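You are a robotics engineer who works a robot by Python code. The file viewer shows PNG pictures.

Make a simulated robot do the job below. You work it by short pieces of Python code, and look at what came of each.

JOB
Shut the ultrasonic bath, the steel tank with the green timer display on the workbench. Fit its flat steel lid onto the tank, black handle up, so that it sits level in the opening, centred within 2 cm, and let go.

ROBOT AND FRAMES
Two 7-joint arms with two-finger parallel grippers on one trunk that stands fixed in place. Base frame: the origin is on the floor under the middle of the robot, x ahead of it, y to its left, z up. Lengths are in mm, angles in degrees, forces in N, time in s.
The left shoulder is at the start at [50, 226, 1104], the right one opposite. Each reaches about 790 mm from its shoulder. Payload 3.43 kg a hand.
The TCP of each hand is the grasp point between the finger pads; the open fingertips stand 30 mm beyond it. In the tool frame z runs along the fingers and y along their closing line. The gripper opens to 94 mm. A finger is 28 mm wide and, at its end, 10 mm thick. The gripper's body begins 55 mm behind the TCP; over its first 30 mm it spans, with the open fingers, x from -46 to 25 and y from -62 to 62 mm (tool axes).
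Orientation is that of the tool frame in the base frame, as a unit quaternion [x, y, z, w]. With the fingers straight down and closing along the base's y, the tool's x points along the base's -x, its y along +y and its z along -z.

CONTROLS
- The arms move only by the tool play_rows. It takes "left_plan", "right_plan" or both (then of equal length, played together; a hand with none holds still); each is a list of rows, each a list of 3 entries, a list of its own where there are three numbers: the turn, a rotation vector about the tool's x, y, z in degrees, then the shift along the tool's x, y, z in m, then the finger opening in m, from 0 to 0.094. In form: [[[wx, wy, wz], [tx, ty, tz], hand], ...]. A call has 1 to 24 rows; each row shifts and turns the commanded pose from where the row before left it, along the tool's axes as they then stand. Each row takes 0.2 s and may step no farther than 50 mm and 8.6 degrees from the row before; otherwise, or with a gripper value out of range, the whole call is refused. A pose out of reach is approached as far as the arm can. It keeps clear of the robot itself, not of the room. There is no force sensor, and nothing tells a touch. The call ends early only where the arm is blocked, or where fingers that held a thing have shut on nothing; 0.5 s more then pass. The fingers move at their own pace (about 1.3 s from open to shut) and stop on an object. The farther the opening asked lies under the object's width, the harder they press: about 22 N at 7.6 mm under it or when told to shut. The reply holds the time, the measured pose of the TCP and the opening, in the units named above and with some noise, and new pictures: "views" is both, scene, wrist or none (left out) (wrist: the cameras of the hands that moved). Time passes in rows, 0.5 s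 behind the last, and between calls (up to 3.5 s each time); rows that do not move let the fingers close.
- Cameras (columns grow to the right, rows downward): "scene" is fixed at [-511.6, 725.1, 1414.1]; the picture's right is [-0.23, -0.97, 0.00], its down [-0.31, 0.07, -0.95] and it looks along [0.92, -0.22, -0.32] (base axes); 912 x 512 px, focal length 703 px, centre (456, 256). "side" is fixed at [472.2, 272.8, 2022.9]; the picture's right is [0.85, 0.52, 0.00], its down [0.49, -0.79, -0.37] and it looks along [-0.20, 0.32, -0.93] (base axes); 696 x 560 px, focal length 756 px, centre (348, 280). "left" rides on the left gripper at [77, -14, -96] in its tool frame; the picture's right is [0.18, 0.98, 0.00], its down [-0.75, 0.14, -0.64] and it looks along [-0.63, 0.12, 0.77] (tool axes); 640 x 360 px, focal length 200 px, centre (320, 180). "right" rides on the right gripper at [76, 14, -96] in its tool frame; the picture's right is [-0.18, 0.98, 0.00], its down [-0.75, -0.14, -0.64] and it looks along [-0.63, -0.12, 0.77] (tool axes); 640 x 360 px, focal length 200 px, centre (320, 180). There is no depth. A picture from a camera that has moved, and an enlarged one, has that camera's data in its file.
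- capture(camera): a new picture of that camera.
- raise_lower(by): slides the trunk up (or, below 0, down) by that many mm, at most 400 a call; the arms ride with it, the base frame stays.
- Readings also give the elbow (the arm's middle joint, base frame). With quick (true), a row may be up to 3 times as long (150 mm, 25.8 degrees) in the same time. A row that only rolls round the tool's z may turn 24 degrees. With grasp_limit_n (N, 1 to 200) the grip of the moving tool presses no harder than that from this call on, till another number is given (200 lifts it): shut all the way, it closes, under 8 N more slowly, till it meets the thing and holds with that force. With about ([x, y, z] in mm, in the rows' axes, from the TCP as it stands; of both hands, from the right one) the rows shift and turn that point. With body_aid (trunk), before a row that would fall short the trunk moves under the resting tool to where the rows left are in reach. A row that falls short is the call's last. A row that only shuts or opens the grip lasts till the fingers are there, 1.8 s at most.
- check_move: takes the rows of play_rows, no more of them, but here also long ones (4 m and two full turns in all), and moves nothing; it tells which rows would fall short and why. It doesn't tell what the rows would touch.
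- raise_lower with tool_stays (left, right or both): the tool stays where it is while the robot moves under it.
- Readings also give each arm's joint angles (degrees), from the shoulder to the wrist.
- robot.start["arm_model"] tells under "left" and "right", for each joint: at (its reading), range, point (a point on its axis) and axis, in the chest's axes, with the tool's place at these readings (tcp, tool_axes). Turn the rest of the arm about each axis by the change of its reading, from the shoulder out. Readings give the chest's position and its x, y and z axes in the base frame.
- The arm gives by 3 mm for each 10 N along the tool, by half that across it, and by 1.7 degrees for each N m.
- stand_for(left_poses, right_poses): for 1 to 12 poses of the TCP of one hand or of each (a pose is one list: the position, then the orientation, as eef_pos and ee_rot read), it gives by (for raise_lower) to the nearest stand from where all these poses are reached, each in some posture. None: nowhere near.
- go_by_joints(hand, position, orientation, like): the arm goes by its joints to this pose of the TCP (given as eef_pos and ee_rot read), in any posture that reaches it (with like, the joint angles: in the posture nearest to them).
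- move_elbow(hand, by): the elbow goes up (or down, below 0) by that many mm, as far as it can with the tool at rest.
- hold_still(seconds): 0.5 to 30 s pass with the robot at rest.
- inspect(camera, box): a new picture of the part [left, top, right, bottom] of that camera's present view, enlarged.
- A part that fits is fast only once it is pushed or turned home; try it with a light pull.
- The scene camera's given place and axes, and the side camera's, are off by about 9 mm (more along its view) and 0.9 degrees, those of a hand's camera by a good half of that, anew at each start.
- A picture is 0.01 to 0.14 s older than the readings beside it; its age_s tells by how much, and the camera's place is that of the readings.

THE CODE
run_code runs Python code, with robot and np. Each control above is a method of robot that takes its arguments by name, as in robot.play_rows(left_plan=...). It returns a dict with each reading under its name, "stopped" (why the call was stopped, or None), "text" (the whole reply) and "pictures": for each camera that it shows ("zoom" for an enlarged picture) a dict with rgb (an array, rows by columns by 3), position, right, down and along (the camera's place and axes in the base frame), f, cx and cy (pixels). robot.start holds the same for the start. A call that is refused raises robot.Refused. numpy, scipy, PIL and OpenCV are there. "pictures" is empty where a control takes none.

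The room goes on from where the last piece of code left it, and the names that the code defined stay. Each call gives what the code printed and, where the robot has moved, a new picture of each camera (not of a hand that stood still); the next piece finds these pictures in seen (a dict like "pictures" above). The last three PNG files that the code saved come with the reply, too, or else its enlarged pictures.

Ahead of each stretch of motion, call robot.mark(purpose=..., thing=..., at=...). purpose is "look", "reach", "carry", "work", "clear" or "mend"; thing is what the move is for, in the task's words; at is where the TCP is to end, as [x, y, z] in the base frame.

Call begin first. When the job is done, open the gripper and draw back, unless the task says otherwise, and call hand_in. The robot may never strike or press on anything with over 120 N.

Request:
begin()

```text
The code runs in /workdir/runs/start0.
time: 0.0
left_eef_pos: [346.6, 372.3, 1283.6]
left_ee_rot: [0.002, 1.0, 0.001, 0.0]
left_grip_width: 94.0
left_joint angles: [-5.4, 138.7, 30.3, 76.1, 137.2, -115.0, 13.3]
left_elbow: [89.6, 417.4, 1335.2]
right_eef_pos: [279.4, 47.7, 1329.1]
right_ee_rot: [0.0, 1.0, 0.0, 0.0]
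right_grip_width: 93.9
right_joint angles: [155.1, -2.7, -97.6, 56.0, -27.1, 115.2, -110.7]
right_elbow: [177.5, -195.7, 1375.1]
trunk travel left (down, up): [-131.0, 136.0]
chest position: [0.4, 0.6, 1103.7]
chest axes: [[1.0, 0.0, 0.0], [0.0, 1.0, 0.0], [0.0, 0.0, 1.0]]
at 0 s; pictures: scene, right, left, side
```

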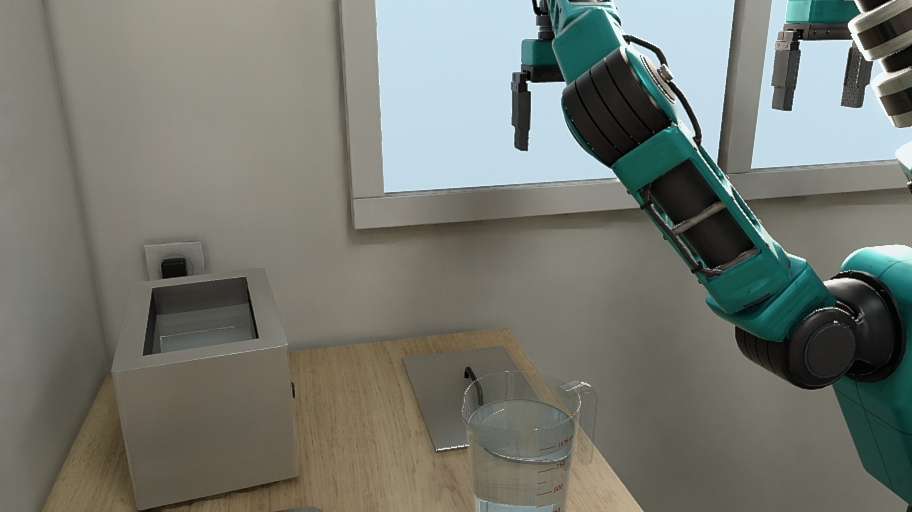

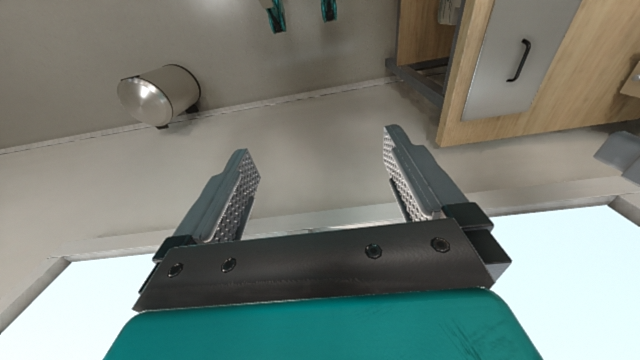

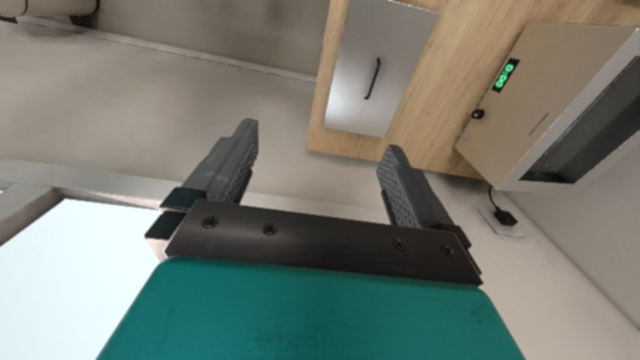

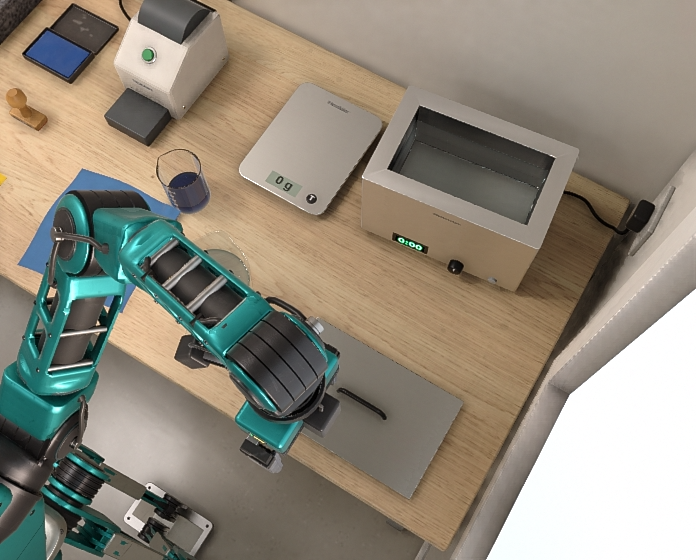

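```python
from PIL import Image
import json
S=robot.start
print({k:v for k,v in S.items() if k not in('pictures','text')})
for k,p in S['pictures'].items():
    print(k,{a:b for a,b in p.items() if a!='rgb'})
Z={}
for n,(c,b) in dict(side_tank=('side',[340,70,600,300]),side_lid=('side',[280,310,490,510]),scene_tank=('scene',[90,240,320,390])).items():
    r=robot.inspect(camera=c,box=b); Z[n]=r['pictures']['zoom']; print(n,{a:b for a,b in Z[n].items() if a!='rgb'},Z[n]['rgb'].shape)
    Image.fromarray(Z[n]['rgb']).save(n+'.png')
```

```text
{'stopped': None, 'time': 0.0, 'left_eef_pos': [346.6, 372.3, 1283.6], 'left_ee_rot': [0.002, 1.0, 0.001, 0.0], 'left_grip_width': 94.0, 'left_joint angles': [-5.4, 138.7, 30.3, 76.1, 137.2, -115.0, 13.3], 'left_elbow': [89.6, 417.4, 1335.2], 'right_eef_pos': [279.4, 47.7, 1329.1], 'right_ee_rot': [0.0, 1.0, 0.0, 0.0], 'right_grip_width': 93.9, 'right_joint angles': [155.1, -2.7, -97.6, 56.0, -27.1, 115.2, -110.7], 'right_elbow': [177.5, -195.7, 1375.1], 'trunk travel left (down, up)': [-131.0, 136.0], 'chest position': [0.4, 0.6, 1103.7], 'chest axes': [[1.0, 0.0, 0.0], [0.0, 1.0, 0.0], [0.0, 0.0, 1.0]], 'arm_model': {'left': {'at': [-5.42, 138.65, 30.28, 76.11, 137.23, -114.96, 13.32], 'range': [[-66.0, 170.0], [-23.0, 147.0], [-147.0, 147.0], [2.0, 144.0], [-164.0, 164.0], [-115.0, 115.0], [-172.0, 172.0]], 'point': [[50.0, 161.2, 0.0], [50.0, 225.6, 0.0], [56.5, 285.8, 68.1], [89.4, 418.7, 232.0], [169.5, 413.7, 285.1], [345.8, 372.0, 369.4], [345.8, 372.0, 314.4]], 'axis': [[0.0, -1.0, 0.0], [0.9955, 0.0, -0.0945], [-0.0709, -0.6606, -0.7474], [0.448, 0.6483, -0.6156], [-0.8822, 0.2088, -0.4221], [-0.2303, -0.9731, -0.0001], [-0.0001, 0.0, 1.0]], 'slides': [False, False, False, False, False, False, False], 'tcp': [345.9, 372.0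, 179.4], 'tool_axes': [[-1.0, 0.0, -0.0001], [0.0, 1.0, 0.0], [0.0001, 0.0, -1.0]]}, 'right': {'at': [155.09, -2.68, -97.64, 55.96, -27.06, 115.16, -110.66], 'range': [[-66.0, 170.0], [-23.0, 147.0], [-147.0, 147.0], [2.0, 144.0], [-164.0, 164.0], [-115.0, 115.0], [-172.0, 172.0]], 'point': [[50.0, -161.2, 0.0], [50.0, -225.6, 0.0], [88.3, -221.4, 82.6], [179.8, -191.6, 273.3], [215.7, -122.3, 329.5], [279.5, 47.0, 414.6], [279.5, 47.0, 359.6]], 'axis': [[0.0, -1.0, 0.0], [0.907, 0.0, -0.4211], [0.4207, 0.0468, 0.906], [-0.9016, 0.1329, 0.4118], [0.3192, 0.8466, 0.4258], [-0.9357, 0.3528, 0.0001], [0.0001, 0.0007, -1.0]], 'slides': [False, False, False, False, False, False, False], 'tcp': [279.5, 47.1, 224.6], 'tool_axes': [[-1.0, -0.0001, -0.0001], [-0.0001, 1.0, 0.0007], [0.0001, 0.0007, -1.0]]}}}
scene {'position': array([-511.6,  725.1, 1414.1]), 'right': array([-0.2335, -0.9724,  0.    ]), 'down': array([-0.3117,  0.0749, -0.9472]), 'along': array([ 0.921 , -0.2212, -0.3206]), 'f': 703.4, 'cx': 456.0, 'cy': 256.0, 'age_s': 0.037}
right {'position': array([ 202.1,   61.6, 1424.9]), 'right': array([0.1841, 0.9829, 0.0025]), 'down': array([ 0.7522, -0.1426,  0.6432]), 'along': array([ 0.6326, -0.1166, -0.7657]), 'f': 199.8, 'cx': 320.0, 'cy': 180.0, 'age_s': 0.041}
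left {'position': array([ 269.9,  356.7, 1380. ]), 'right': array([-1.837e-01,  9.830e-01, -5.000e-04]), 'down': array([0.7534, 0.1412, 0.6422]), 'along': array([ 0.6313,  0.1175, -0.7665]), 'f': 199.8, 'cx': 320.0, 'cy': 180.0, 'age_s': 0.032}
side {'position': array([ 472.2,  272.8, 2022.9]), 'right': array([0.8519, 0.5238, 0.    ]), 'down': array([ 0.486 , -0.7904, -0.373 ]), 'along': array([-0.1954,  0.3178, -0.9278]), 'f': 755.6, 'cx': 348.0, 'cy': 280.0, 'age_s': 0.027}
side_tank {'position': array([ 472.2,  272.8, 2022.9]), 'right': array([0.8519, 0.5238, 0.    ]), 'down': array([ 0.486 , -0.7904, -0.373 ]), 'along': array([-0.1954,  0.3178, -0.9278]), 'f': 1839.8, 'cx': 51.0, 'cy': 511.3, 'age_s': 0.027} (560, 696, 3)
side_lid {'position': array([ 472.2,  272.8, 2022.9]), 'right': array([0.8519, 0.5238, 0.    ]), 'down': array([ 0.486 , -0.7904, -0.373 ]), 'along': array([-0.1954,  0.3178, -0.9278]), 'f': 2115.8, 'cx': 244.4, 'cy': -84.0, 'age_s': 0.027} (560, 696, 3)
scene_tank {'position': array([-511.6,  725.1, 1414.1]), 'right': array([-0.2335, -0.9724,  0.    ]), 'down': array([-0.3117,  0.0749, -0.9472]), 'along': array([ 0.921 , -0.2212, -0.3206]), 'f': 2400.8, 'cx': 1312.7, 'cy': 54.6, 'age_s': 0.037} (512, 912, 3)
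at 0 s; pictures: side_tank.png, side_lid.png, scene_tank.png
```

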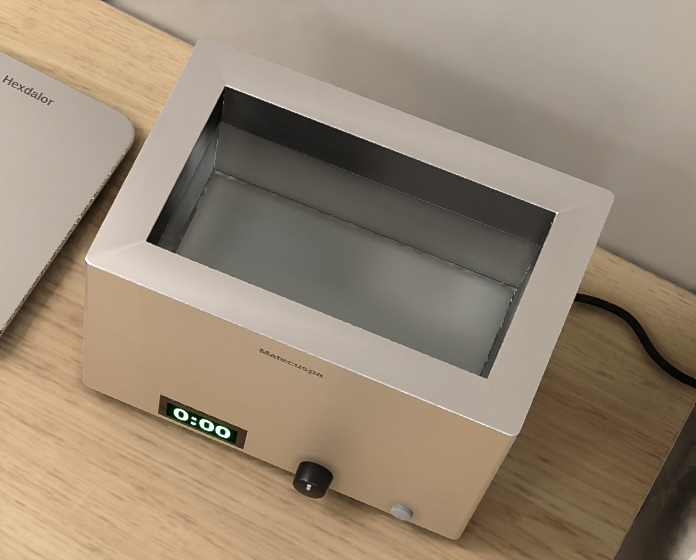

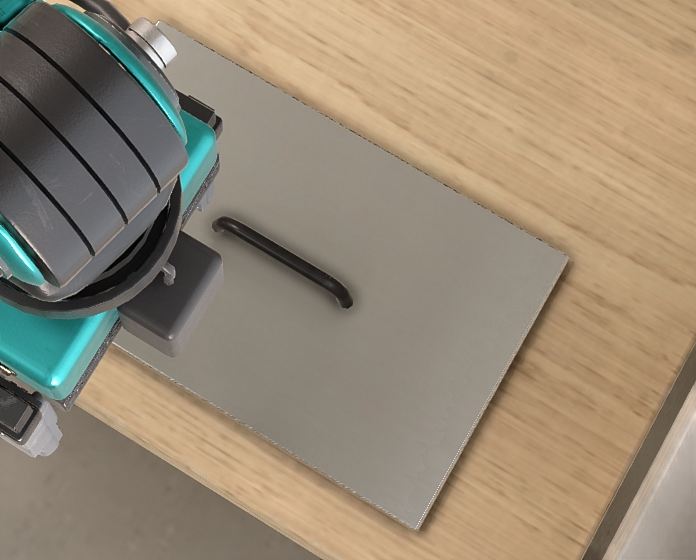

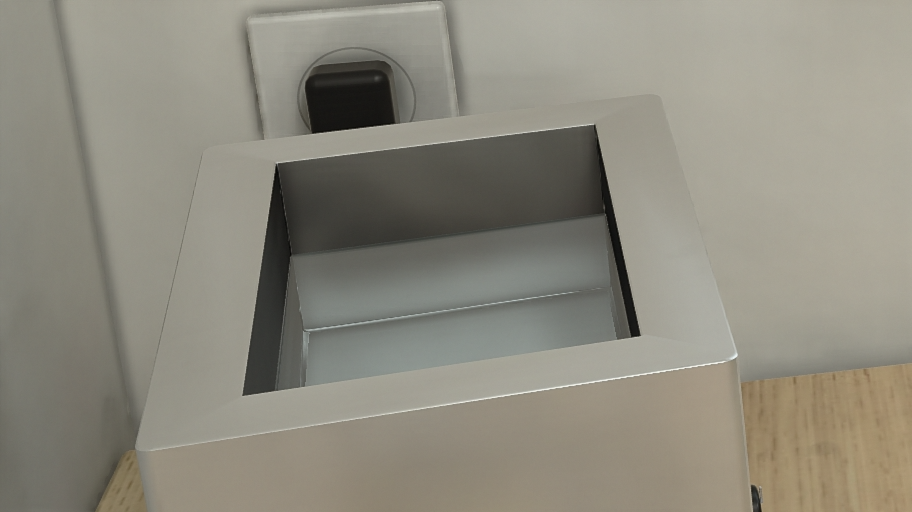

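```python
def ray(p,uv):
    d=np.array(p['along'])+np.array(p['right'])*(uv[0]-p['cx'])/p['f']+np.array(p['down'])*(uv[1]-p['cy'])/p['f']
    return np.array(p['position'],float),d/np.linalg.norm(d)
def tri(*obs):
    A=np.zeros((3,3));b=np.zeros(3)
    rs=[ray(*o) for o in obs]
    for o,d in rs:
        M=np.eye(3)-np.outer(d,d);A+=M;b+=M@o
    x=np.linalg.solve(A,b)
    return x.round(1),[round(float(np.linalg.norm(np.cross(x-o,d))),1) for o,d in rs]
def atz(p,uv,z):
    o,d=ray(p,uv);return (o+d*(z-o[2])/d[2]).round(1)
def proj(p,X):
    v=np.array(X)-p['position'];return np.array([p['cx']+p['f']*v@p['right']/(v@p['along']),p['cy']+p['f']*v@p['down']/(v@p['along'])]).round(1)
st,sc=Z['side_tank'],Z['scene_tank']
for a,b in [((225,86),(243,396)),((556,213),(277,163)),((487,378),(595,124)),((146,241),(640,336))]:
    print(tri((st,a),(sc,b)))
for a,b in [((199,37),(135,451)),((617,193),(204,149)),((515,437),(659,93)),((84,262),(738,358))]:
    print(tri((st,a),(sc,b)))
for n,(c,b) in dict(scene_lid=('scene',[385,335,565,465]),left_lid=('left',[300,0,460,150]),right_lid=('right',[440,0,600,130])).items():
    r=robot.inspect(camera=c,box=b); Z[n]=r['pictures']['zoom']; print(n,{a:b for a,b in Z[n].items() if a!='rgb'},Z[n]['rgb'].shape)
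    Image.fromarray(Z[n]['rgb']).save(n+'.png')
```

```text
(array([ 216.7,  890.9, 1076.3]), [0.5, 0.5])
(array([ 428.1,  914.5, 1076.2]), [1.6, 1.6])
(array([ 441.9,  795.7, 1076.8]), [1.2, 1.2])
(array([ 230.7,  772.2, 1076.9]), [0.2, 0.2])
(array([ 185.1,  914.8, 1076.2]), [0.2, 0.2])
(array([ 453.1,  945.8, 1075.7]), [2.1, 2.1])
(array([ 471.9,  770.8, 1077.5]), [0.9, 0.9])
(array([ 206.9,  741.2, 1076.7]), [0.0, 0.0])
scene_lid {'position': array([-511.6,  725.1, 1414.1]), 'right': array([-0.2335, -0.9724,  0.    ]), 'down': array([-0.3117,  0.0749, -0.9472]), 'along': array([ 0.921 , -0.2212, -0.3206]), 'f': 2770.1, 'cx': 381.2, 'cy': -311.1, 'age_s': 0.037} (512, 912, 3)
left_lid {'position': array([ 269.9,  356.7, 1380. ]), 'right': array([-1.837e-01,  9.830e-01, -5.000e-04]), 'down': array([0.7534, 0.1412, 0.6422]), 'along': array([ 0.6313,  0.1175, -0.7665]), 'f': 479.5, 'cx': 176.0, 'cy': 432.0, 'age_s': 0.032} (360, 640, 3)
right_lid {'position': array([ 202.1,   61.6, 1424.9]), 'right': array([0.1841, 0.9829, 0.0025]), 'down': array([ 0.7522, -0.1426,  0.6432]), 'along': array([ 0.6326, -0.1166, -0.7657]), 'f': 553.3, 'cx': -233.8, 'cy': 498.5, 'age_s': 0.041} (360, 640, 3)
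at 0 s; pictures: scene_lid.png, left_lid.png, right_lid.png
```

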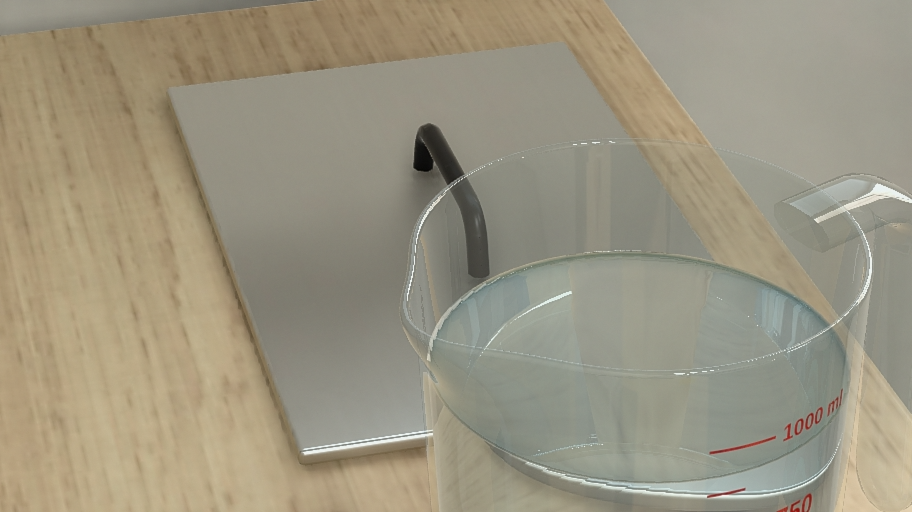

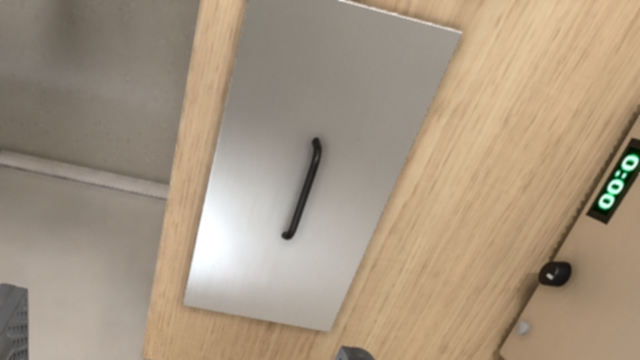

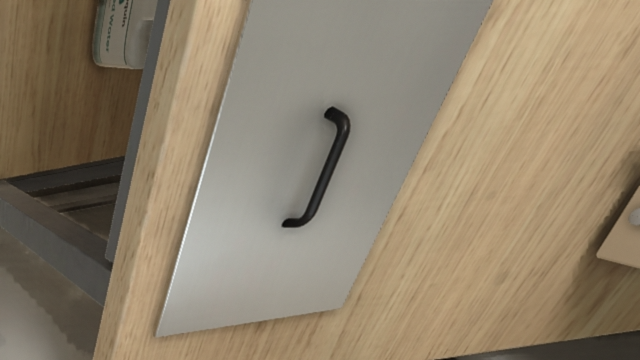

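```python
sl,cl,ll,rl=Z['side_lid'],Z['scene_lid'],Z['left_lid'],Z['right_lid']
P={'A':[(sl,(569,257)),(cl,(168,88)),(ll,(330,331)),(rl,(342,308))],
'B':[(sl,(418,529)),(cl,(564,42)),(ll,(183,304)),(rl,(156,336))],
'C':[(sl,(160,20)),(cl,(299,451)),(ll,(462,32))],
'Hf':[(sl,(346,303)),(cl,(423,168)),(ll,(286,236)),(rl,(288,223))],
'Hn':[(sl,(219,228)),(cl,(479,273)),(ll,(316,142)),(rl,(330,113))]}
for k,o in P.items():
    print(k,'all',tri(*o),'fixed',tri(*o[:2]), 'hand',tri(*o[2:]) if len(o)>3 else None)
for n,(c,b) in dict(side_h=('side',[325,375,400,435]),scene_h=('scene',[440,355,510,415]),right_h=('right',[490,30,550,90])).items():
    r=robot.inspect(camera=c,box=b); Z[n]=r['pictures']['zoom']; print(n,{a:b for a,b in Z[n].items() if a!='rgb'},Z[n]['rgb'].shape)
    Image.fromarray(Z[n]['rgb']).save(n+'.png')
```

```text
A all (array([493.3, 573.3, 901.1]), [8.8, 0.9, 3.8, 10.0]) fixed (array([486.8, 576.4, 904.8]), [2.8, 2.8]) hand (array([497.5, 571.8, 898.3]), [6.2, 6.2])
B all (array([492.2, 406.5, 901.9]), [9.5, 1.3, 4.3, 9.2]) fixed (array([487.3, 411.1, 906.2]), [4.0, 4.0]) hand (array([496.8, 404.6, 895.3]), [5.5, 5.5])
C all (array([229.8, 574.7, 902.4]), [3.6, 0.8, 3.0]) fixed (array([228.7, 576.1, 904. ]), [1.9, 1.9]) hand None
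Hf all (array([403. , 490.3, 902. ]), [7.2, 1.4, 2.5, 8.2]) fixed (array([397.7, 493. , 904.9]), [2.6, 2.6]) hand (array([406.1, 489. , 899.8]), [5.0, 5.0])
Hn all (array([323.2, 490. , 901.8]), [6.3, 1.2, 3.0, 7.5]) fixed (array([319. , 492.4, 904.7]), [2.3, 2.3]) hand (array([325.1, 487.6, 902.1]), [4.9, 4.9])
side_h {'position': array([ 472.2,  272.8, 2022.9]), 'right': array([0.8519, 0.5238, 0.    ]), 'down': array([ 0.486 , -0.7904, -0.373 ]), 'along': array([-0.1954,  0.3178, -0.9278]), 'f': 7012.3, 'cx': 213.4, 'cy': -880.0, 'age_s': 0.027} (560, 696, 3)
scene_h {'position': array([-511.6,  725.1, 1414.1]), 'right': array([-0.2335, -0.9724,  0.    ]), 'down': array([-0.3117,  0.0749, -0.9472]), 'along': array([ 0.921 , -0.2212, -0.3206]), 'f': 6002.0, 'cx': 293.9, 'cy': -844.8, 'age_s': 0.037} (512, 912, 3)
right_h {'position': array([ 202.1,   61.6, 1424.9]), 'right': array([0.1841, 0.9829, 0.0025]), 'down': array([ 0.7522, -0.1426,  0.6432]), 'along': array([ 0.6326, -0.1166, -0.7657]), 'f': 1198.9, 'cx': -880.0, 'cy': 900.0, 'age_s': 0.041} (360, 640, 3)
at 0 s; pictures: side_h.png, scene_h.png, right_h.png
```

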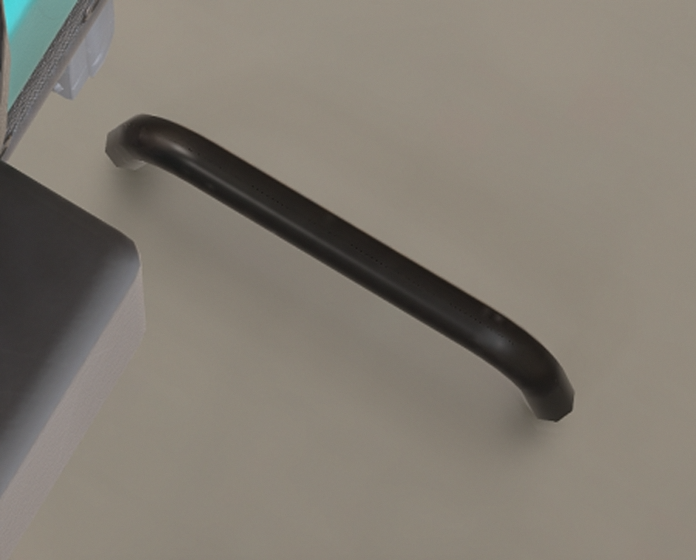

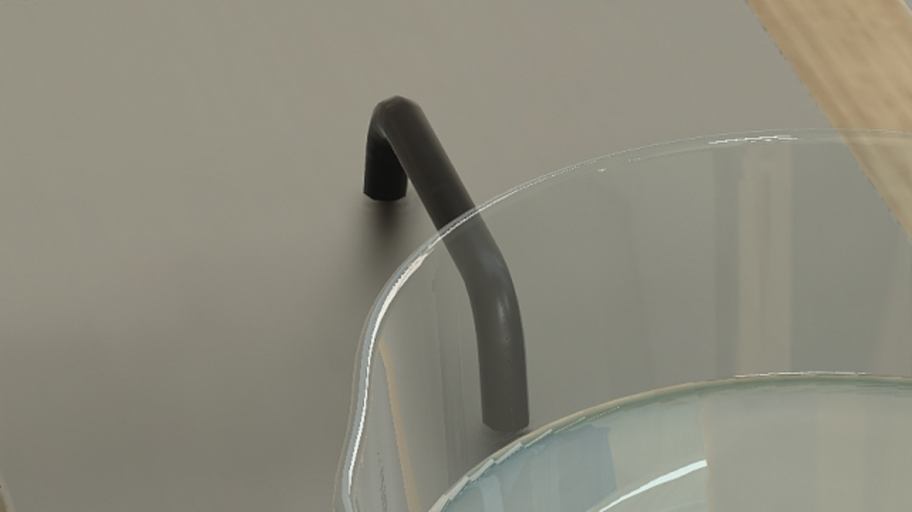

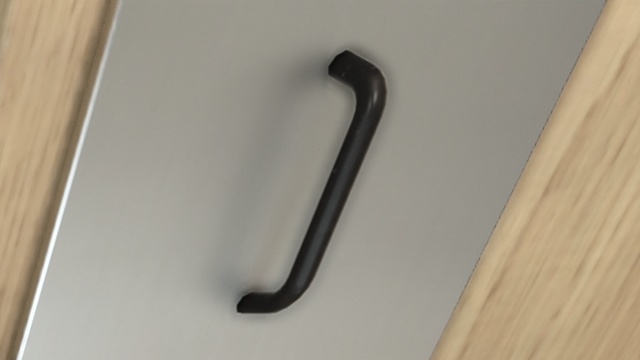

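```python
def zoom(n,c,b,show=True):
    r=robot.inspect(camera=c,box=b); Z[n]=r['pictures']['zoom']
    if show: Image.fromarray(Z[n]['rgb']).save(n+'.png')
    print(n,Z[n]['f'],Z[n]['cx'],Z[n]['cy'])
    return Z[n]
zoom('scene_lf','scene',[480,30,600,160]);zoom('scene_rf','scene',[750,0,900,125]);zoom('side_hand','side',[150,210,370,490])
for n,h in (('scene_lf','left'),('scene_rf','right'),('side_hand','left')):
    p=np.array(S[h+'_eef_pos'])
    print(n,[proj(Z[n],p+[0,s*52,-30]) for s in (1,-1)], proj(Z[n],S['pictures'][h]['position']))
```

```text
scene_lf 2770.1 125.2 890.1
scene_rf 2880.9 -955.8 1048.6
side_hand 1511.3 524.0 140.0
scene_lf [array([406.1, 469.3]), array([699.9, 456.5])] [724.6  75.3]
scene_rf [array([394.1, 460.5]), array([674.9, 450.9])] [766.1  32.5]
side_hand [array([470.9, 344. ]), array([359.3, 517.9])] [231.2 311.4]
at 0 s; pictures: scene_lf.png, scene_rf.png, side_hand.png
```

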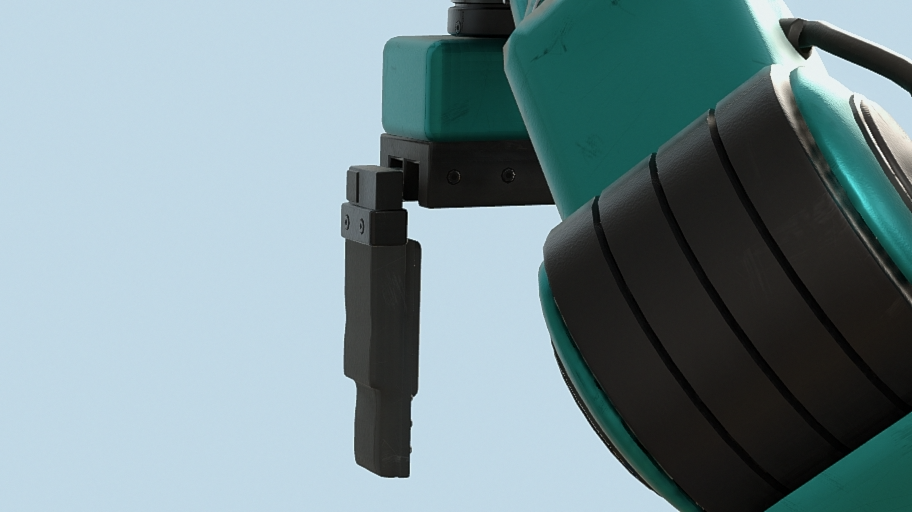

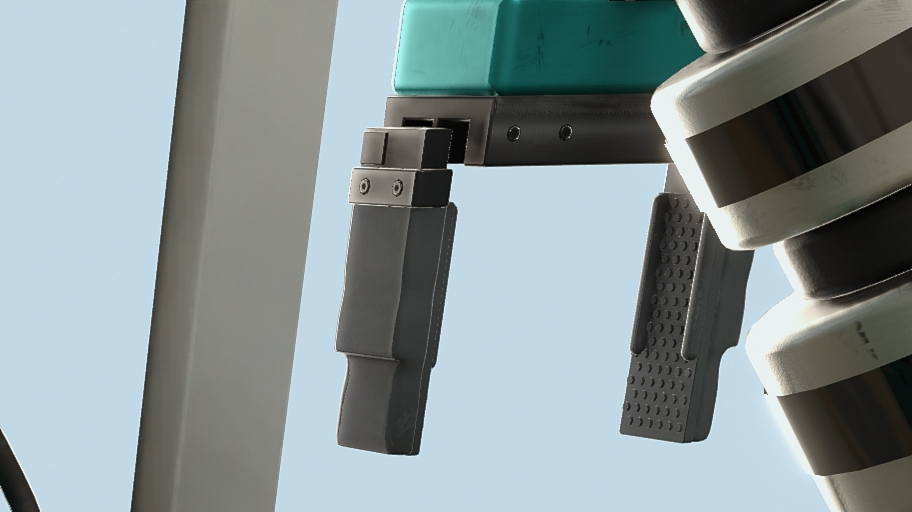

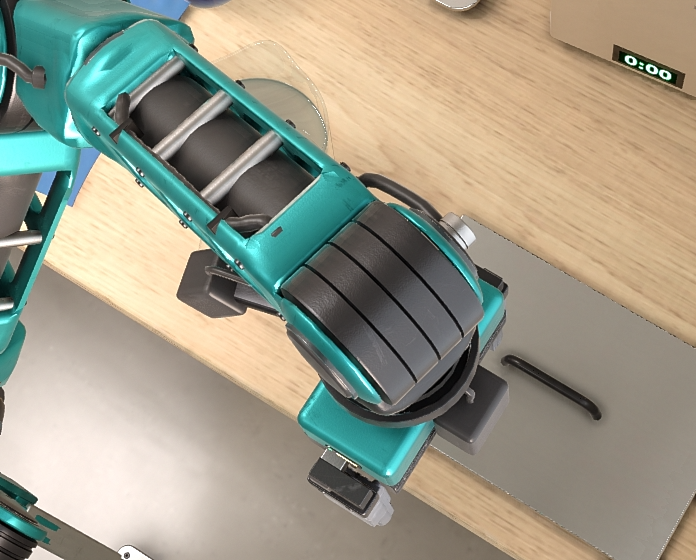

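```python
zoom('left_tank','left',[440,10,640,210]);zoom('left_f','left',[200,100,440,235]);zoom('side_f','side',[220,410,310,490])
from scipy.spatial.transform import Rotation as R
Rl=R.from_quat(S['left_ee_rot']);pl=np.array(S['left_eef_pos'])
for sy in (1,-1):
  for sx in (1,-1):
    for yy in (47,57):
      X=pl+Rl.apply([14*sx,yy*sy,30]);print(sx*14,sy*yy,proj(Z['left_f'],X),proj(Z['side_f'],X),proj(Z['scene_lf'],X))
```

```text
left_tank 359.7 64.0 306.0
left_f 532.8 320.0 213.3
side_f 5289.4 929.0 -910.0
14 47 [505.7 121.2] [ 647.1 -216.3] [434.4 475.7]
14 57 [540.3 127.3] [ 683.5 -271.9] [405.  476.9]
-14 47 [468.1 200.8] [ 806.1 -118.8] [406.4 461. ]
-14 57 [499.2 205.6] [ 842.1 -175.2] [377.8 462.2]
14 -47 [150.7  58.6] [290.2 328.5] [703.8 464.6]
14 -57 [109.4  51.3] [250.6 389. ] [731.7 463.4]
-14 -47 [152.  151.4] [452.8 433.9] [669.  450.6]
-14 -57 [115.6 145.7] [413.6 495.2] [696.3 449.5]
at 0 s; pictures: left_tank.png, left_f.png, side_f.png
```

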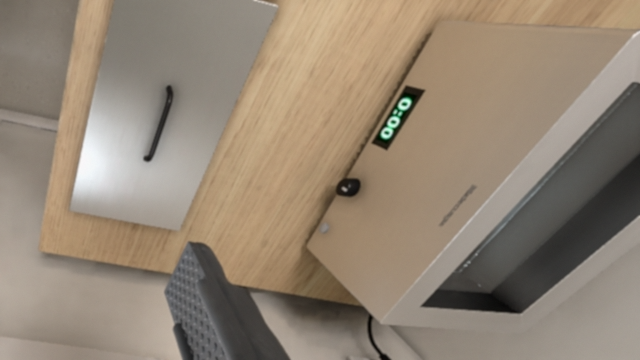

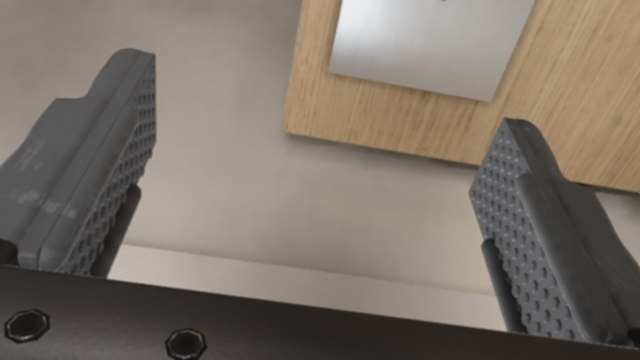

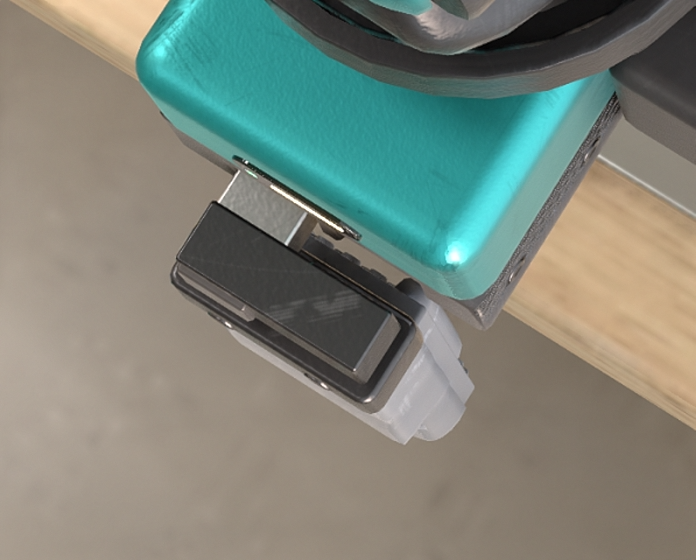

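```python
from scipy.optimize import least_squares
Rr=R.from_quat(S['right_ee_rot']);pr=np.array(S['right_eef_pos'])
CAMS=['scene','side','left','right']
def corr(p,c):  # c: 3 shift (cam axes), 3 rot deg (cam axes)
    M=np.array([p['right'],p['down'],p['along']]).T
    M2=M@R.from_rotvec(np.radians(c[3:])).as_matrix()
    q=dict(p);q['position']=np.array(p['position'])+M@c[:3];q['right'],q['down'],q['along']=M2.T
    return q
def pj(p,X):
    v=np.array(X)-p['position'];return np.array([p['cx']+p['f']*v@p['right']/(v@p['along']),p['cy']+p['f']*v@p['down']/(v@p['along'])])
names='lx ly lz la lL lW hL tx ty tz ta tL tW oL oW'.split()
g0=np.array([360,491,903,0,129,82.5,40,329,843,1076,6.4,134,88,106,60.])
def loc(g,o,a,b,c=0):
    x,y,z,an=(g[0:4] if o=='l' else g[7:11]);an=np.radians(an)
    return np.array([x+a*np.cos(an)-b*np.sin(an),y+a*np.sin(an)+b*np.cos(an),z+c])
F={'A':lambda g:loc(g,'l',g[4],g[5]),'B':lambda g:loc(g,'l',g[4],-g[5]),'C':lambda g:loc(g,'l',-g[4],g[5]),'D':lambda g:loc(g,'l',-g[4],-g[5]),
'Hf':lambda g:loc(g,'l',g[6],0),'Hn':lambda g:loc(g,'l',-g[6],0)}
for i,(a,b) in enumerate([(-1,1),(1,1),(1,-1),(-1,-1)]):
    F['o%d'%i]=lambda g,a=a,b=b:loc(g,'t',a*g[13],b*g[14]);F['t%d'%i]=lambda g,a=a,b=b:loc(g,'t',a*g[11],b*g[12])
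OBS=[]
for k,o in P.items():
    for c,(p,uv) in zip(['side','scene','left','right'],o): OBS.append((c,p,F[k],uv,1.5 if k[0]!='H' else 2.5))
for i,(a,b) in enumerate([((225,86),(243,396)),((556,213),(277,163)),((487,378),(595,124)),((146,241),(640,336))]):
    OBS+= [('side',st,F['o%d'%i],a,1.2),('scene',sc,F['o%d'%i],b,1.2)]
for i,(a,b) in enumerate([((199,37),(135,451)),((617,193),(204,149)),((515,437),(659,93)),((84,262),(738,358))]):
    OBS+= [('side',st,F['t%d'%i],a,2.5),('scene',sc,F['t%d'%i],b,2.5)]
OBS+=[('left',Z['left_tank'],F['o2'],(421,306),1.5),('left',Z['left_tank'],F['o1'],(521,313),1.5),('left',Z['left_tank'],F['t2'],(382,323),2.5)]
def fx(p,Rr_,x,y): 
    X=p+Rr_.apply([x,y,30]);return lambda g:X
for (x,y),uv in {(14,47):(505,118),(-14,47):(469,195),(14,-47):(156,54),(-14,-47):(156,143)}.items(): OBS.append(('left',Z['left_f'],fx(pl,Rl,x,y),uv,3))
for (x,y),uv in {(14,47):(410,476),(-14,57):(355,462)}.items(): OBS.append(('scene',Z['scene_lf'],fx(pl,Rl,x,y),uv,3.5))
for (x,y),uv in {(14,47):(419,455),(-14,57):(338,445),(14,-47):(686,442),(-14,-47):(620,434)}.items(): OBS.append(('scene',Z['scene_rf'],fx(pr,Rr,x,y),uv,3.5))
for (x,y),uv in {(-14,-47):(475,385),(-14,-57):(437,441)}.items(): OBS.append(('side',Z['side_f'],fx(pl,Rl,x,y),uv,9))
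sig=np.array([[5,5,8,.55,.55,.55]]*2+[[3,3,4.5,.33,.33,.33]]*2)
def res(v):
    g=v[24:];c=v[:24].reshape(4,6);r=[(c/sig).ravel()]
    for cam,p,f,uv,s in OBS: r.append((pj(corr(p,c[CAMS.index(cam)]),f(g))-uv)/s)
    return np.concatenate(r)
def solve():
    global CC,G
    s=least_squares(res,np.r_[np.zeros(24),g0]);CC=dict(zip(CAMS,s.x[:24].reshape(4,6)));G=s.x[24:]
    sd=np.sqrt(np.diag(np.linalg.inv(s.jac.T@s.jac)))[24:]
    print({k:v.round(2).tolist() for k,v in CC.items()});print([(n,round(a,1),round(b,1)) for n,a,b in zip(names,G.tolist(),sd.tolist())]);print('rms',np.sqrt(np.mean(s.fun**2)),np.abs(s.fun).max())
    return s
s=solve()
# handle height: draw
import cv2
for n,c in (('scene_h','scene'),('right_h','right'),('side_h','side')):
    p=corr(Z[n],CC[c]);im=Z[n]['rgb'].copy()
    for h,col in ((0,(255,255,0)),(15,(255,0,0)),(20,(0,255,0)),(25,(0,128,255))):
        a=pj(p,loc(G,'l',-G[6] if h==0 else -28,0,h));b=pj(p,loc(G,'l',G[6] if h==0 else 28,0,h));cv2.line(im,tuple(int(x) for x in a),tuple(int(x) for x in b),col,1)
    Image.fromarray(im).save(n+'_o.png')
scn=corr(S['pictures']['scene'],CC['scene']);sid=corr(S['pictures']['side'],CC['side'])
print('bench corner',tri((scn,(508,328)),(sid,(445,551))))
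print('jug spout',tri((corr(cl,CC['scene']),(403,310)),(corr(Z['side_hand'],CC['side']),(268,41))))
```

```text
{'scene': [7.6, -1.83, 7.82, 0.03, -0.08, 0.58], 'side': [1.46, 1.95, -8.03, -0.29, -0.14, 0.7], 'left': [-0.2, 1.43, -2.44, -0.19, -0.17, -0.18], 'right': [1.01, -2.12, -2.11, 0.23, 0.22, -0.29]}
[('lx', 361.1, 1.4), ('ly', 485.6, 1.0), ('lz', 905.9, 1.6), ('la', -0.3, 0.2), ('lL', 129.4, 0.5), ('lW', 82.8, 0.4), ('hL', 39.6, 0.6), ('tx', 336.0, 1.8), ('ty', 834.9, 1.7), ('tz', 1079.1, 1.3), ('ta', 6.0, 0.2), ('tL', 134.2, 0.7), ('tW', 87.4, 0.5), ('oL', 106.4, 0.5), ('oW', 59.6, 0.3)]
rms 0.4708919697942762 1.5463393368062108
bench corner (array([567.3, 367.6, 899.6]), [0.1, 0.1])
jug spout (array([  73.9,  571.9, 1049.8]), [1.7, 1.7])
at 0 s; pictures: scene_h_o.png, right_h_o.png, side_h_o.png
```

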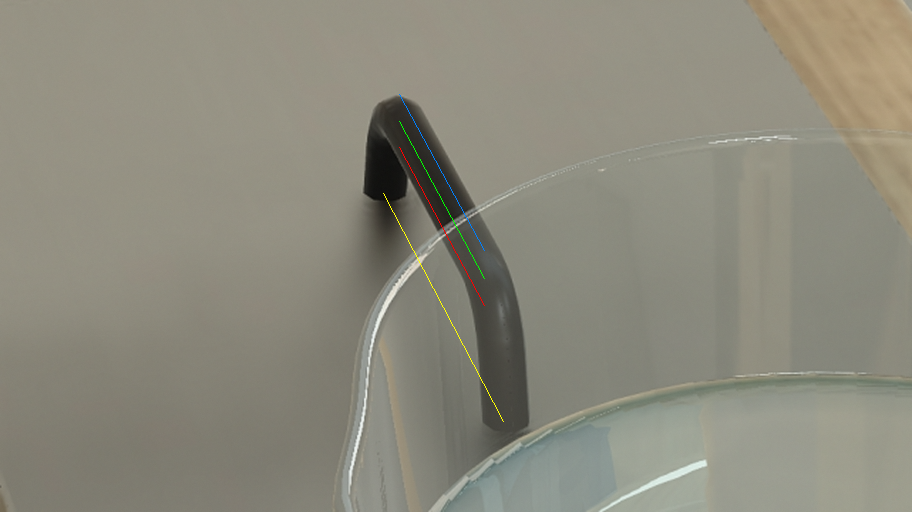

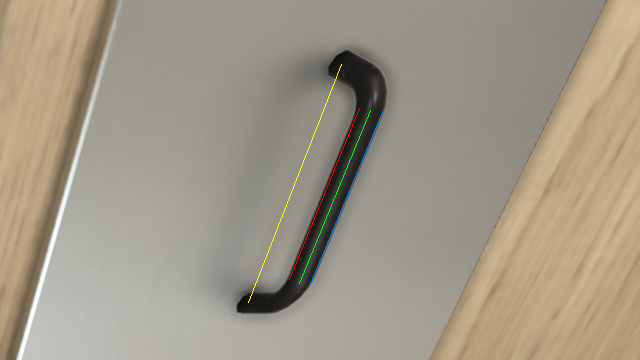

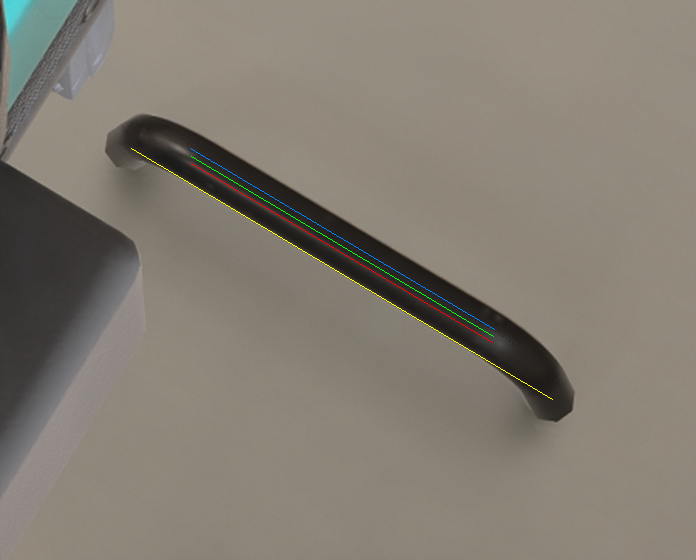

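```python
R0=R.from_quat([0,1,0,0])
def ori(yaw,th,ph): return R.from_euler('z',yaw,degrees=True)*R.from_euler('x',th,degrees=True)*R.from_euler('y',-ph,degrees=True)*R0
Hl=loc(G,'l',0,0,20);Ht=loc(G,'t',0,0,25)
for th,ph in [(0,0),(0,45),(0,55),(10,35),(10,45),(15,20),(15,30),(20,10),(20,20),(20,25),(25,0),(25,10),(25,15),(30,0),(35,0)]:
    # depth of tip centre past bar, for 2 mm clearance with 20 mm opening
    d=((20-2-20*np.sin(np.radians(th)))/np.cos(np.radians(th))-14*np.sin(np.radians(ph)))
    off=30-d/np.cos(np.radians(ph))
    poses=[]
    for H,yaw in ((Hl,G[3]),(Ht,G[10]),(Ht+[0,0,30],G[10])):
        r=ori(yaw,th,ph);p=H-r.apply([0,0,off]);poses.append(p.tolist()+r.as_quat().tolist())
    w=np.array(poses[1][:3])-r.apply([0,0,190])
    o=[robot.stand_for(left_poses=q)['text'] for q in (poses,poses[1:])]
    print(th,ph,'d',round(d,1),'wrist',w.round(),'hor',np.hypot(w[0]-50.4,w[1]-226.2).round(),o)
```

```text
0 0 d 18.0 wrist [ 336.  835. 1306.] hor 672.0 ['by: None', 'by: None']
0 45 d 8.1 wrist [ 189.  819. 1252.] hor 609.0 ['by: None', 'by: None']
0 55 d 6.5 wrist [ 166.  817. 1224.] hor 602.0 ['by: None', 'by: None']
10 35 d 6.7 wrist [ 218.  792. 1275.] hor 590.0 ['by: None', 'by: None']
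10 45 d 4.9 wrist [ 189.  793. 1252.] hor 583.0 ['by: None', 'by: None']
15 20 d 8.5 wrist [ 270.  776. 1296.] hor 592.0 ['by: None', 'by: None']
15 30 d 6.3 wrist [ 235.  776. 1282.] hor 580.0 ['by: None', 'by: None']
20 10 d 9.4 wrist [ 307.  761. 1299.] hor 593.0 ['by: None', 'by: None']
20 20 d 7.1 wrist [ 271.  759. 1292.] hor 577.0 ['by: None', 'by: None']
20 25 d 6.0 wrist [ 253.  760. 1286.] hor 571.0 ['by: None', 'by: None']
25 0 d 10.5 wrist [ 345.  747. 1294.] hor 598.0 ['by: None', 'by: None']
25 10 d 8.1 wrist [ 309.  743. 1293.] hor 578.0 ['by: None', 'by: None']
25 15 d 6.9 wrist [ 290.  743. 1290.] hor 569.0 ['by: None', 'by: None']
30 0 d 9.2 wrist [ 347.  730. 1287.] hor 585.0 ['by: None', 'by: None']
35 0 d 8.0 wrist [ 349.  714. 1278.] hor 572.0 ['by: None', 'by: None']
at 0 s; pictures: scene, side
```

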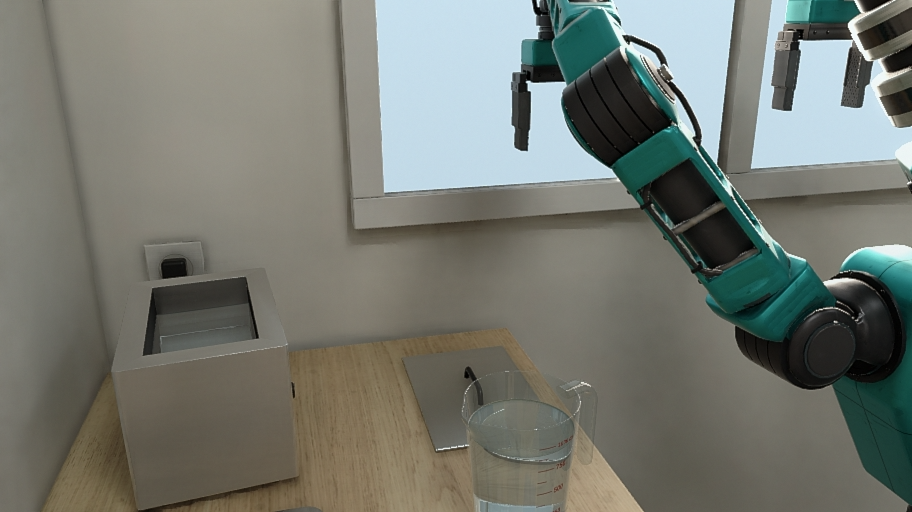

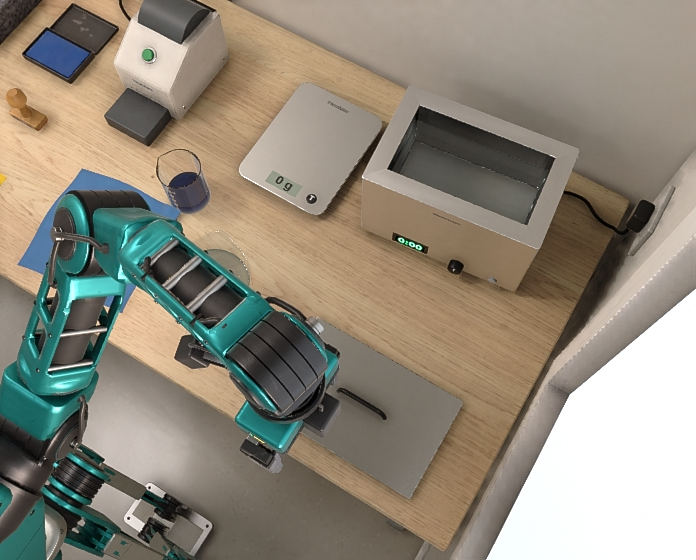

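```python
AM=S['arm_model']['left']
def fk(q,chest=(0.4,0.6,1103.7)):
    Rm=np.eye(3);t=np.zeros(3);pts=[]
    for i in range(7):
        a=np.array(AM['axis'][i]);a=a/np.linalg.norm(a);p=np.array(AM['point'][i])
        pts.append(Rm@p+t+chest)
        Ri=R.from_rotvec(a*np.radians(q[i]-AM['at'][i])).as_matrix()
        t=t+Rm@(p-Ri@p);Rm=Rm@Ri
    return Rm@np.array(AM['tcp'])+t+chest,R.from_matrix(Rm@np.array(AM['tool_axes']).T),np.array(pts)
for e in (2,5,10,15,20,30,40,50):
    q=np.array(AM['at']);q[3]=e;_,_,pts=fk(q);print(e,np.linalg.norm(pts[5]-pts[1]).round(1))
def rows_to(p0,r0,wps):
    rows=[]
    for p,r,g in wps:
        rows.append([np.degrees((r0.inv()*r).as_rotvec()).tolist(),(r0.inv().apply(np.array(p)-p0)/1000).tolist(),g/1000]);p0=np.array(p);r0=r
    return rows
for th,ph in [(25,15),(30,20),(40,0),(45,0),(35,20),(40,20),(25,40),(30,35),(20,50)]:
    off=23
    poses=[];w=[]
    for H,yaw in ((Hl,G[3]),(Hl+[0,0,210],G[3]),(Ht+[0,0,30],G[10]),(Ht,G[10])):
        r=ori(yaw,th,ph);p=H-r.apply([0,0,off]);poses.append(p.tolist()+r.as_quat().tolist());w.append((p,r,30))
    ww=p-r.apply([0,0,190])
    print(th,ph,np.hypot(ww[0]-50.4,ww[1]-226.2).round(),ww[2].round(),[robot.stand_for(left_poses=[q])['text'] for q in poses])
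    print(robot.check_move(left_plan=rows_to(pl,Rl,w))['text'])
```

```text
2 598.3
5 598.9
10 598.9
15 597.8
20 595.6
30 587.7
40 575.4
50 558.6
25 15 569.0 1291.0 ['by: 0.0', 'by: 0.0', 'by: None', 'by: None']
left hand would fall short: row 3 (row 3: the arm is stretched; short by 12.0 mm and 0.0 degrees; another posture of the arm reaches the last pose; with body_aid the robot looks for a place from which the rows are in reach)
30 20 549.0 1277.0 ['by: 0.0', 'by: 0.0', 'by: 100.0', 'by: 100.0']
every row is in reach
40 0 560.0 1267.0 ['by: 0.0', 'by: 0.0', 'by: 100.0', 'by: 100.0']
every row is in reach
45 0 549.0 1255.0 ['by: 0.0', 'by: 0.0', 'by: 100.0', 'by: 100.0']
every row is in reach
35 20 536.0 1268.0 ['by: 0.0', 'by: 0.0', 'by: 100.0', 'by: 100.0']
every row is in reach
40 20 525.0 1257.0 ['by: 0.0', 'by: 0.0', 'by: 100.0', 'by: 100.0']
every row is in reach
25 40 549.0 1252.0 ['by: 0.0', 'by: 0.0', 'by: 100.0', 'by: 100.0']
every row is in reach
30 35 538.0 1255.0 ['by: 0.0', 'by: 0.0', 'by: 100.0', 'by: 100.0']
every row is in reach
20 50 560.0 1233.0 ['by: 0.0', 'by: 0.0', 'by: 100.0', 'by: 100.0']
every row is in reach
at 0 s; pictures: scene, side
```

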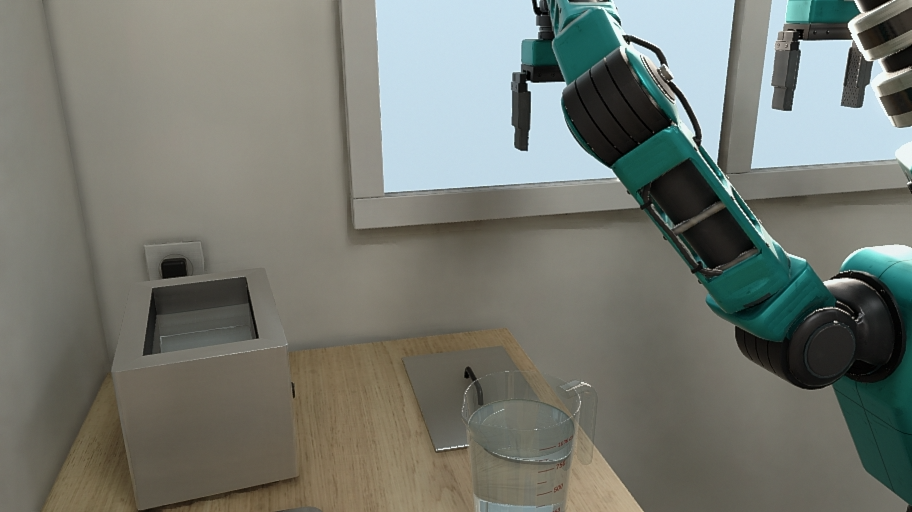

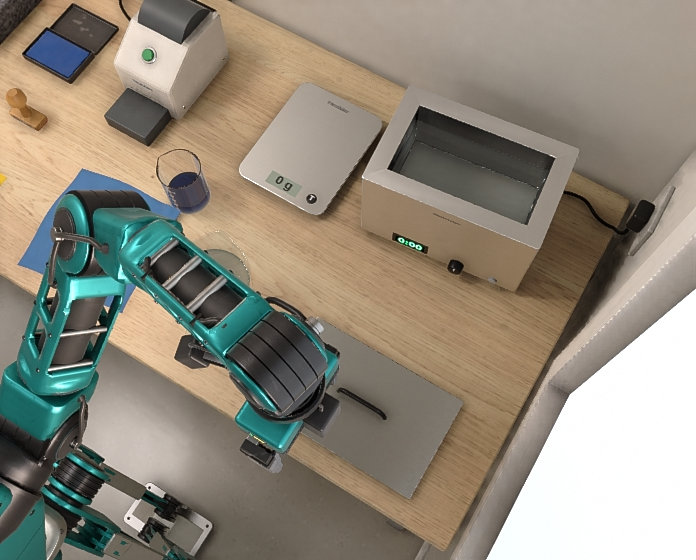

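```python
TH,PH=22.5,15
OFF=21.5
rg=ori(G[3],TH,PH);pg=Hl-rg.apply([0,0,OFF])
rt=ori(G[10],TH,PH);pt=Ht-rt.apply([0,0,OFF])
print(pg,pt,pt-rt.apply([0,0,190]))
for w in (30,24,18,8): print(w,min((pg+rg.apply([sx*14,sy*(w/2+10),30]))[2] for sx in(1,-1) for sy in (1,-1))-G[2])
def ikstep(q,p,r,ch):
    q=np.array(q,float)
    for it in range(20):
        p0,r0,_=fk(q,ch);e=np.r_[(p-p0)/1000,(r*r0.inv()).as_rotvec()*.3]
        if np.linalg.norm(e)<1e-5:break
        J=np.zeros((6,7))
        for i in range(7):
            q2=q.copy();q2[i]+=.01;p1,r1,_=fk(q2,ch);J[:,i]=np.r_[(p1-p0)/1000,(r1*r0.inv()).as_rotvec()*.3]/np.radians(.01)
        q+=np.degrees(J.T@np.linalg.solve(J@J.T+1e-5*np.eye(6),e));q=np.clip(q,*np.array(AM['range']).T)
    return q
from scipy.spatial.transform import Slerp
for up in (0,130):
    q=np.array(S['left_joint angles']);print('up',up)
    W=[(pl,Rl,0),(pl,Rl,up),(pg-rg.apply([0,0,70]),rg,up),(pg,rg,up),(pg+[0,40,210],rg,130),(pt+[0,0,30],rt,130),(pt,rt,130)]
    for a,b in zip(W,W[1:]):
        for t in np.linspace(0,1,21)[1:]:
            ch=(0.4,.6,1103.7+a[2]+(b[2]-a[2])*t)
            q=ikstep(q,a[0]+(b[0]-a[0])*t,a[1]*R.from_rotvec((a[1].inv()*b[1]).as_rotvec()*t),ch)
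        print(q.round(),fk(q,ch)[2][3].round())
print('jug rim',[atz(corr(cl,CC['scene']),uv,1050) for uv in [(403,310),(640,140),(873,260),(660,374),(780,205)]])
print(robot.check_move(left_plan=rows_to(pl,Rl,[(pg,rg,20)])))
```

```text
[355.50609557 477.67777389 945.12341154] [ 331.30001394  826.37189596 1123.26182111] [ 289.7700893   751.36465525 1292.81765027]
30 -0.5001248237243772
24 0.6479254733708331
18 1.795975770466157
8 3.709392932291621
up 0
[  -6.  139.   30.   76.  137. -115.   13.] [  90.  419. 1336.]
[ 29. 107. -21. 129.  80. -86.  30.] [  27.  519. 1185.]
[ 25. 104. -30. 125.  70. -77.  30.] [  40.  524. 1167.]
[ 30. 110. -24. 116.  83. -81.  16.] [  19.  515. 1325.]
[-31. 106.  17.  33. 105. -67. -45.] [ 113.  517. 1300.]
[-32. 104.  16.  37. 104. -63. -43.] [ 107.  520. 1288.]
up 130
[ -2. 125.  23. 102. 129. -99.  23.] [  75.  470. 1414.]
[  9. 103. -29. 130.  59. -70.  44.] [  58.  524. 1295.]
[  5.  92. -31. 120.  49. -67.  40.] [  67.  530. 1237.]
[ 21. 119. -22. 116.  88. -71.  17.] [  19.  496. 1370.]
[-31. 107.  15.  33. 106. -66. -45.] [ 114.  516. 1302.]
[-31. 104.  14.  37. 105. -63. -44.] [ 108.  520. 1290.]
jug rim [array([  74.6,  573.5, 1050. ]), array([ 143.6,  488.8, 1050. ]), array([  67.7,  452.3, 1050. ]), array([  31.8,  521.6, 1050. ]), array([ 100. ,  464.8, 1050. ])]
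{'stopped': None, 'text': 'every row is in reach', 'every row is in reach': '', 'pictures': {}}
at 0 s; pictures: scene, side
```

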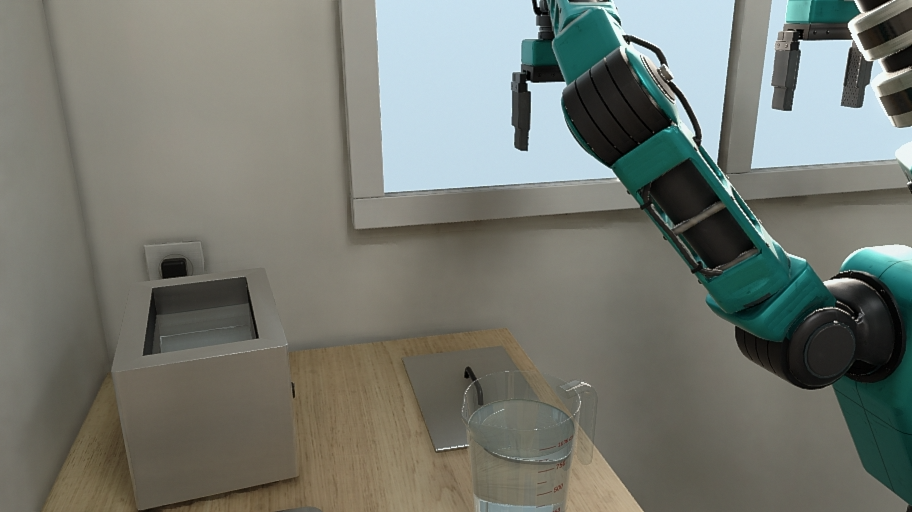

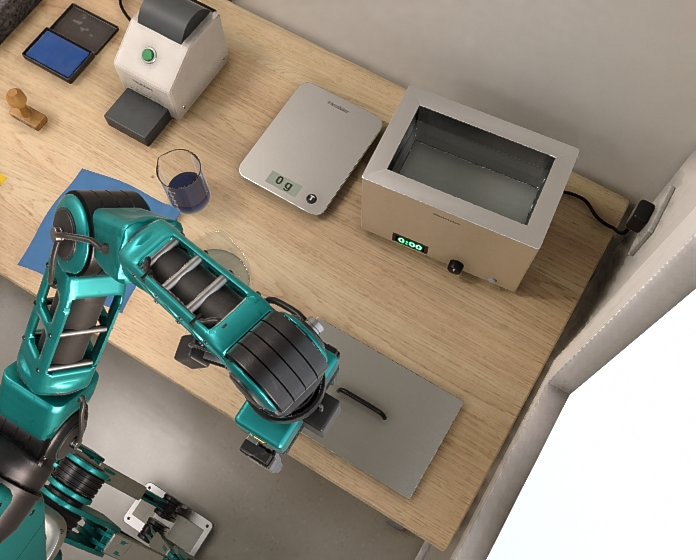

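```python
def show(r):
    print({k:r[k] for k in ('stopped','time','left_eef_pos','left_ee_rot','left_grip_width','left_joint angles','left_elbow','chest position') if k in r})
def ease(n):
    t=np.linspace(0,1,n+1)[1:];return t*t*(3-2*t)
def seg(p0,r0,g0_,p1,r1,g1,n):
    rv=(r0.inv()*r1).as_rotvec()
    return [(p0+(p1-p0)*t,r0*R.from_rotvec(rv*t),g0_+(g1-g0_)*t) for t in ease(n)]
pre=pg-rg.apply([0,0,50])
robot.mark(purpose='reach',thing='steel lid',at=pg.round(1).tolist())
r=robot.raise_lower(by=125,tool_stays='left');show(r)
if r['stopped'] is None:
    p0=np.array(r['left_eef_pos']);r0=R.from_quat(r['left_ee_rot'])
    w=seg(p0,r0,94,pre,rg,30,12)
    rows=rows_to(p0,r0,w);c=robot.check_move(left_plan=rows)['text'];print(c)
    if c.startswith('every'):
        r=robot.play_rows(left_plan=rows);show(r)
```

```text
{'stopped': None, 'time': 2.4, 'left_eef_pos': [345.2, 371.5, 1281.9], 'left_ee_rot': [0.002, 1.0, 0.001, 0.0], 'left_grip_width': 94.0, 'left_joint angles': [-2.0, 125.4, 23.0, 101.2, 129.3, -99.7, 22.7], 'left_elbow': [74.1, 468.2, 1409.0], 'chest position': [0.0, -0.0, 1229.3]}
every row is in reach
{'stopped': None, 'time': 5.1, 'left_eef_pos': [344.6, 460.1, 990.9], 'left_ee_rot': [0.027, 0.973, 0.191, 0.127], 'left_grip_width': 30.9, 'left_joint angles': [4.7, 101.9, -26.5, 126.9, 57.9, -68.1, 42.7], 'left_elbow': [62.7, 524.8, 1283.2], 'chest position': [0.0, -0.0, 1229.3]}
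at 5 s; pictures: scene, right, left, side
```

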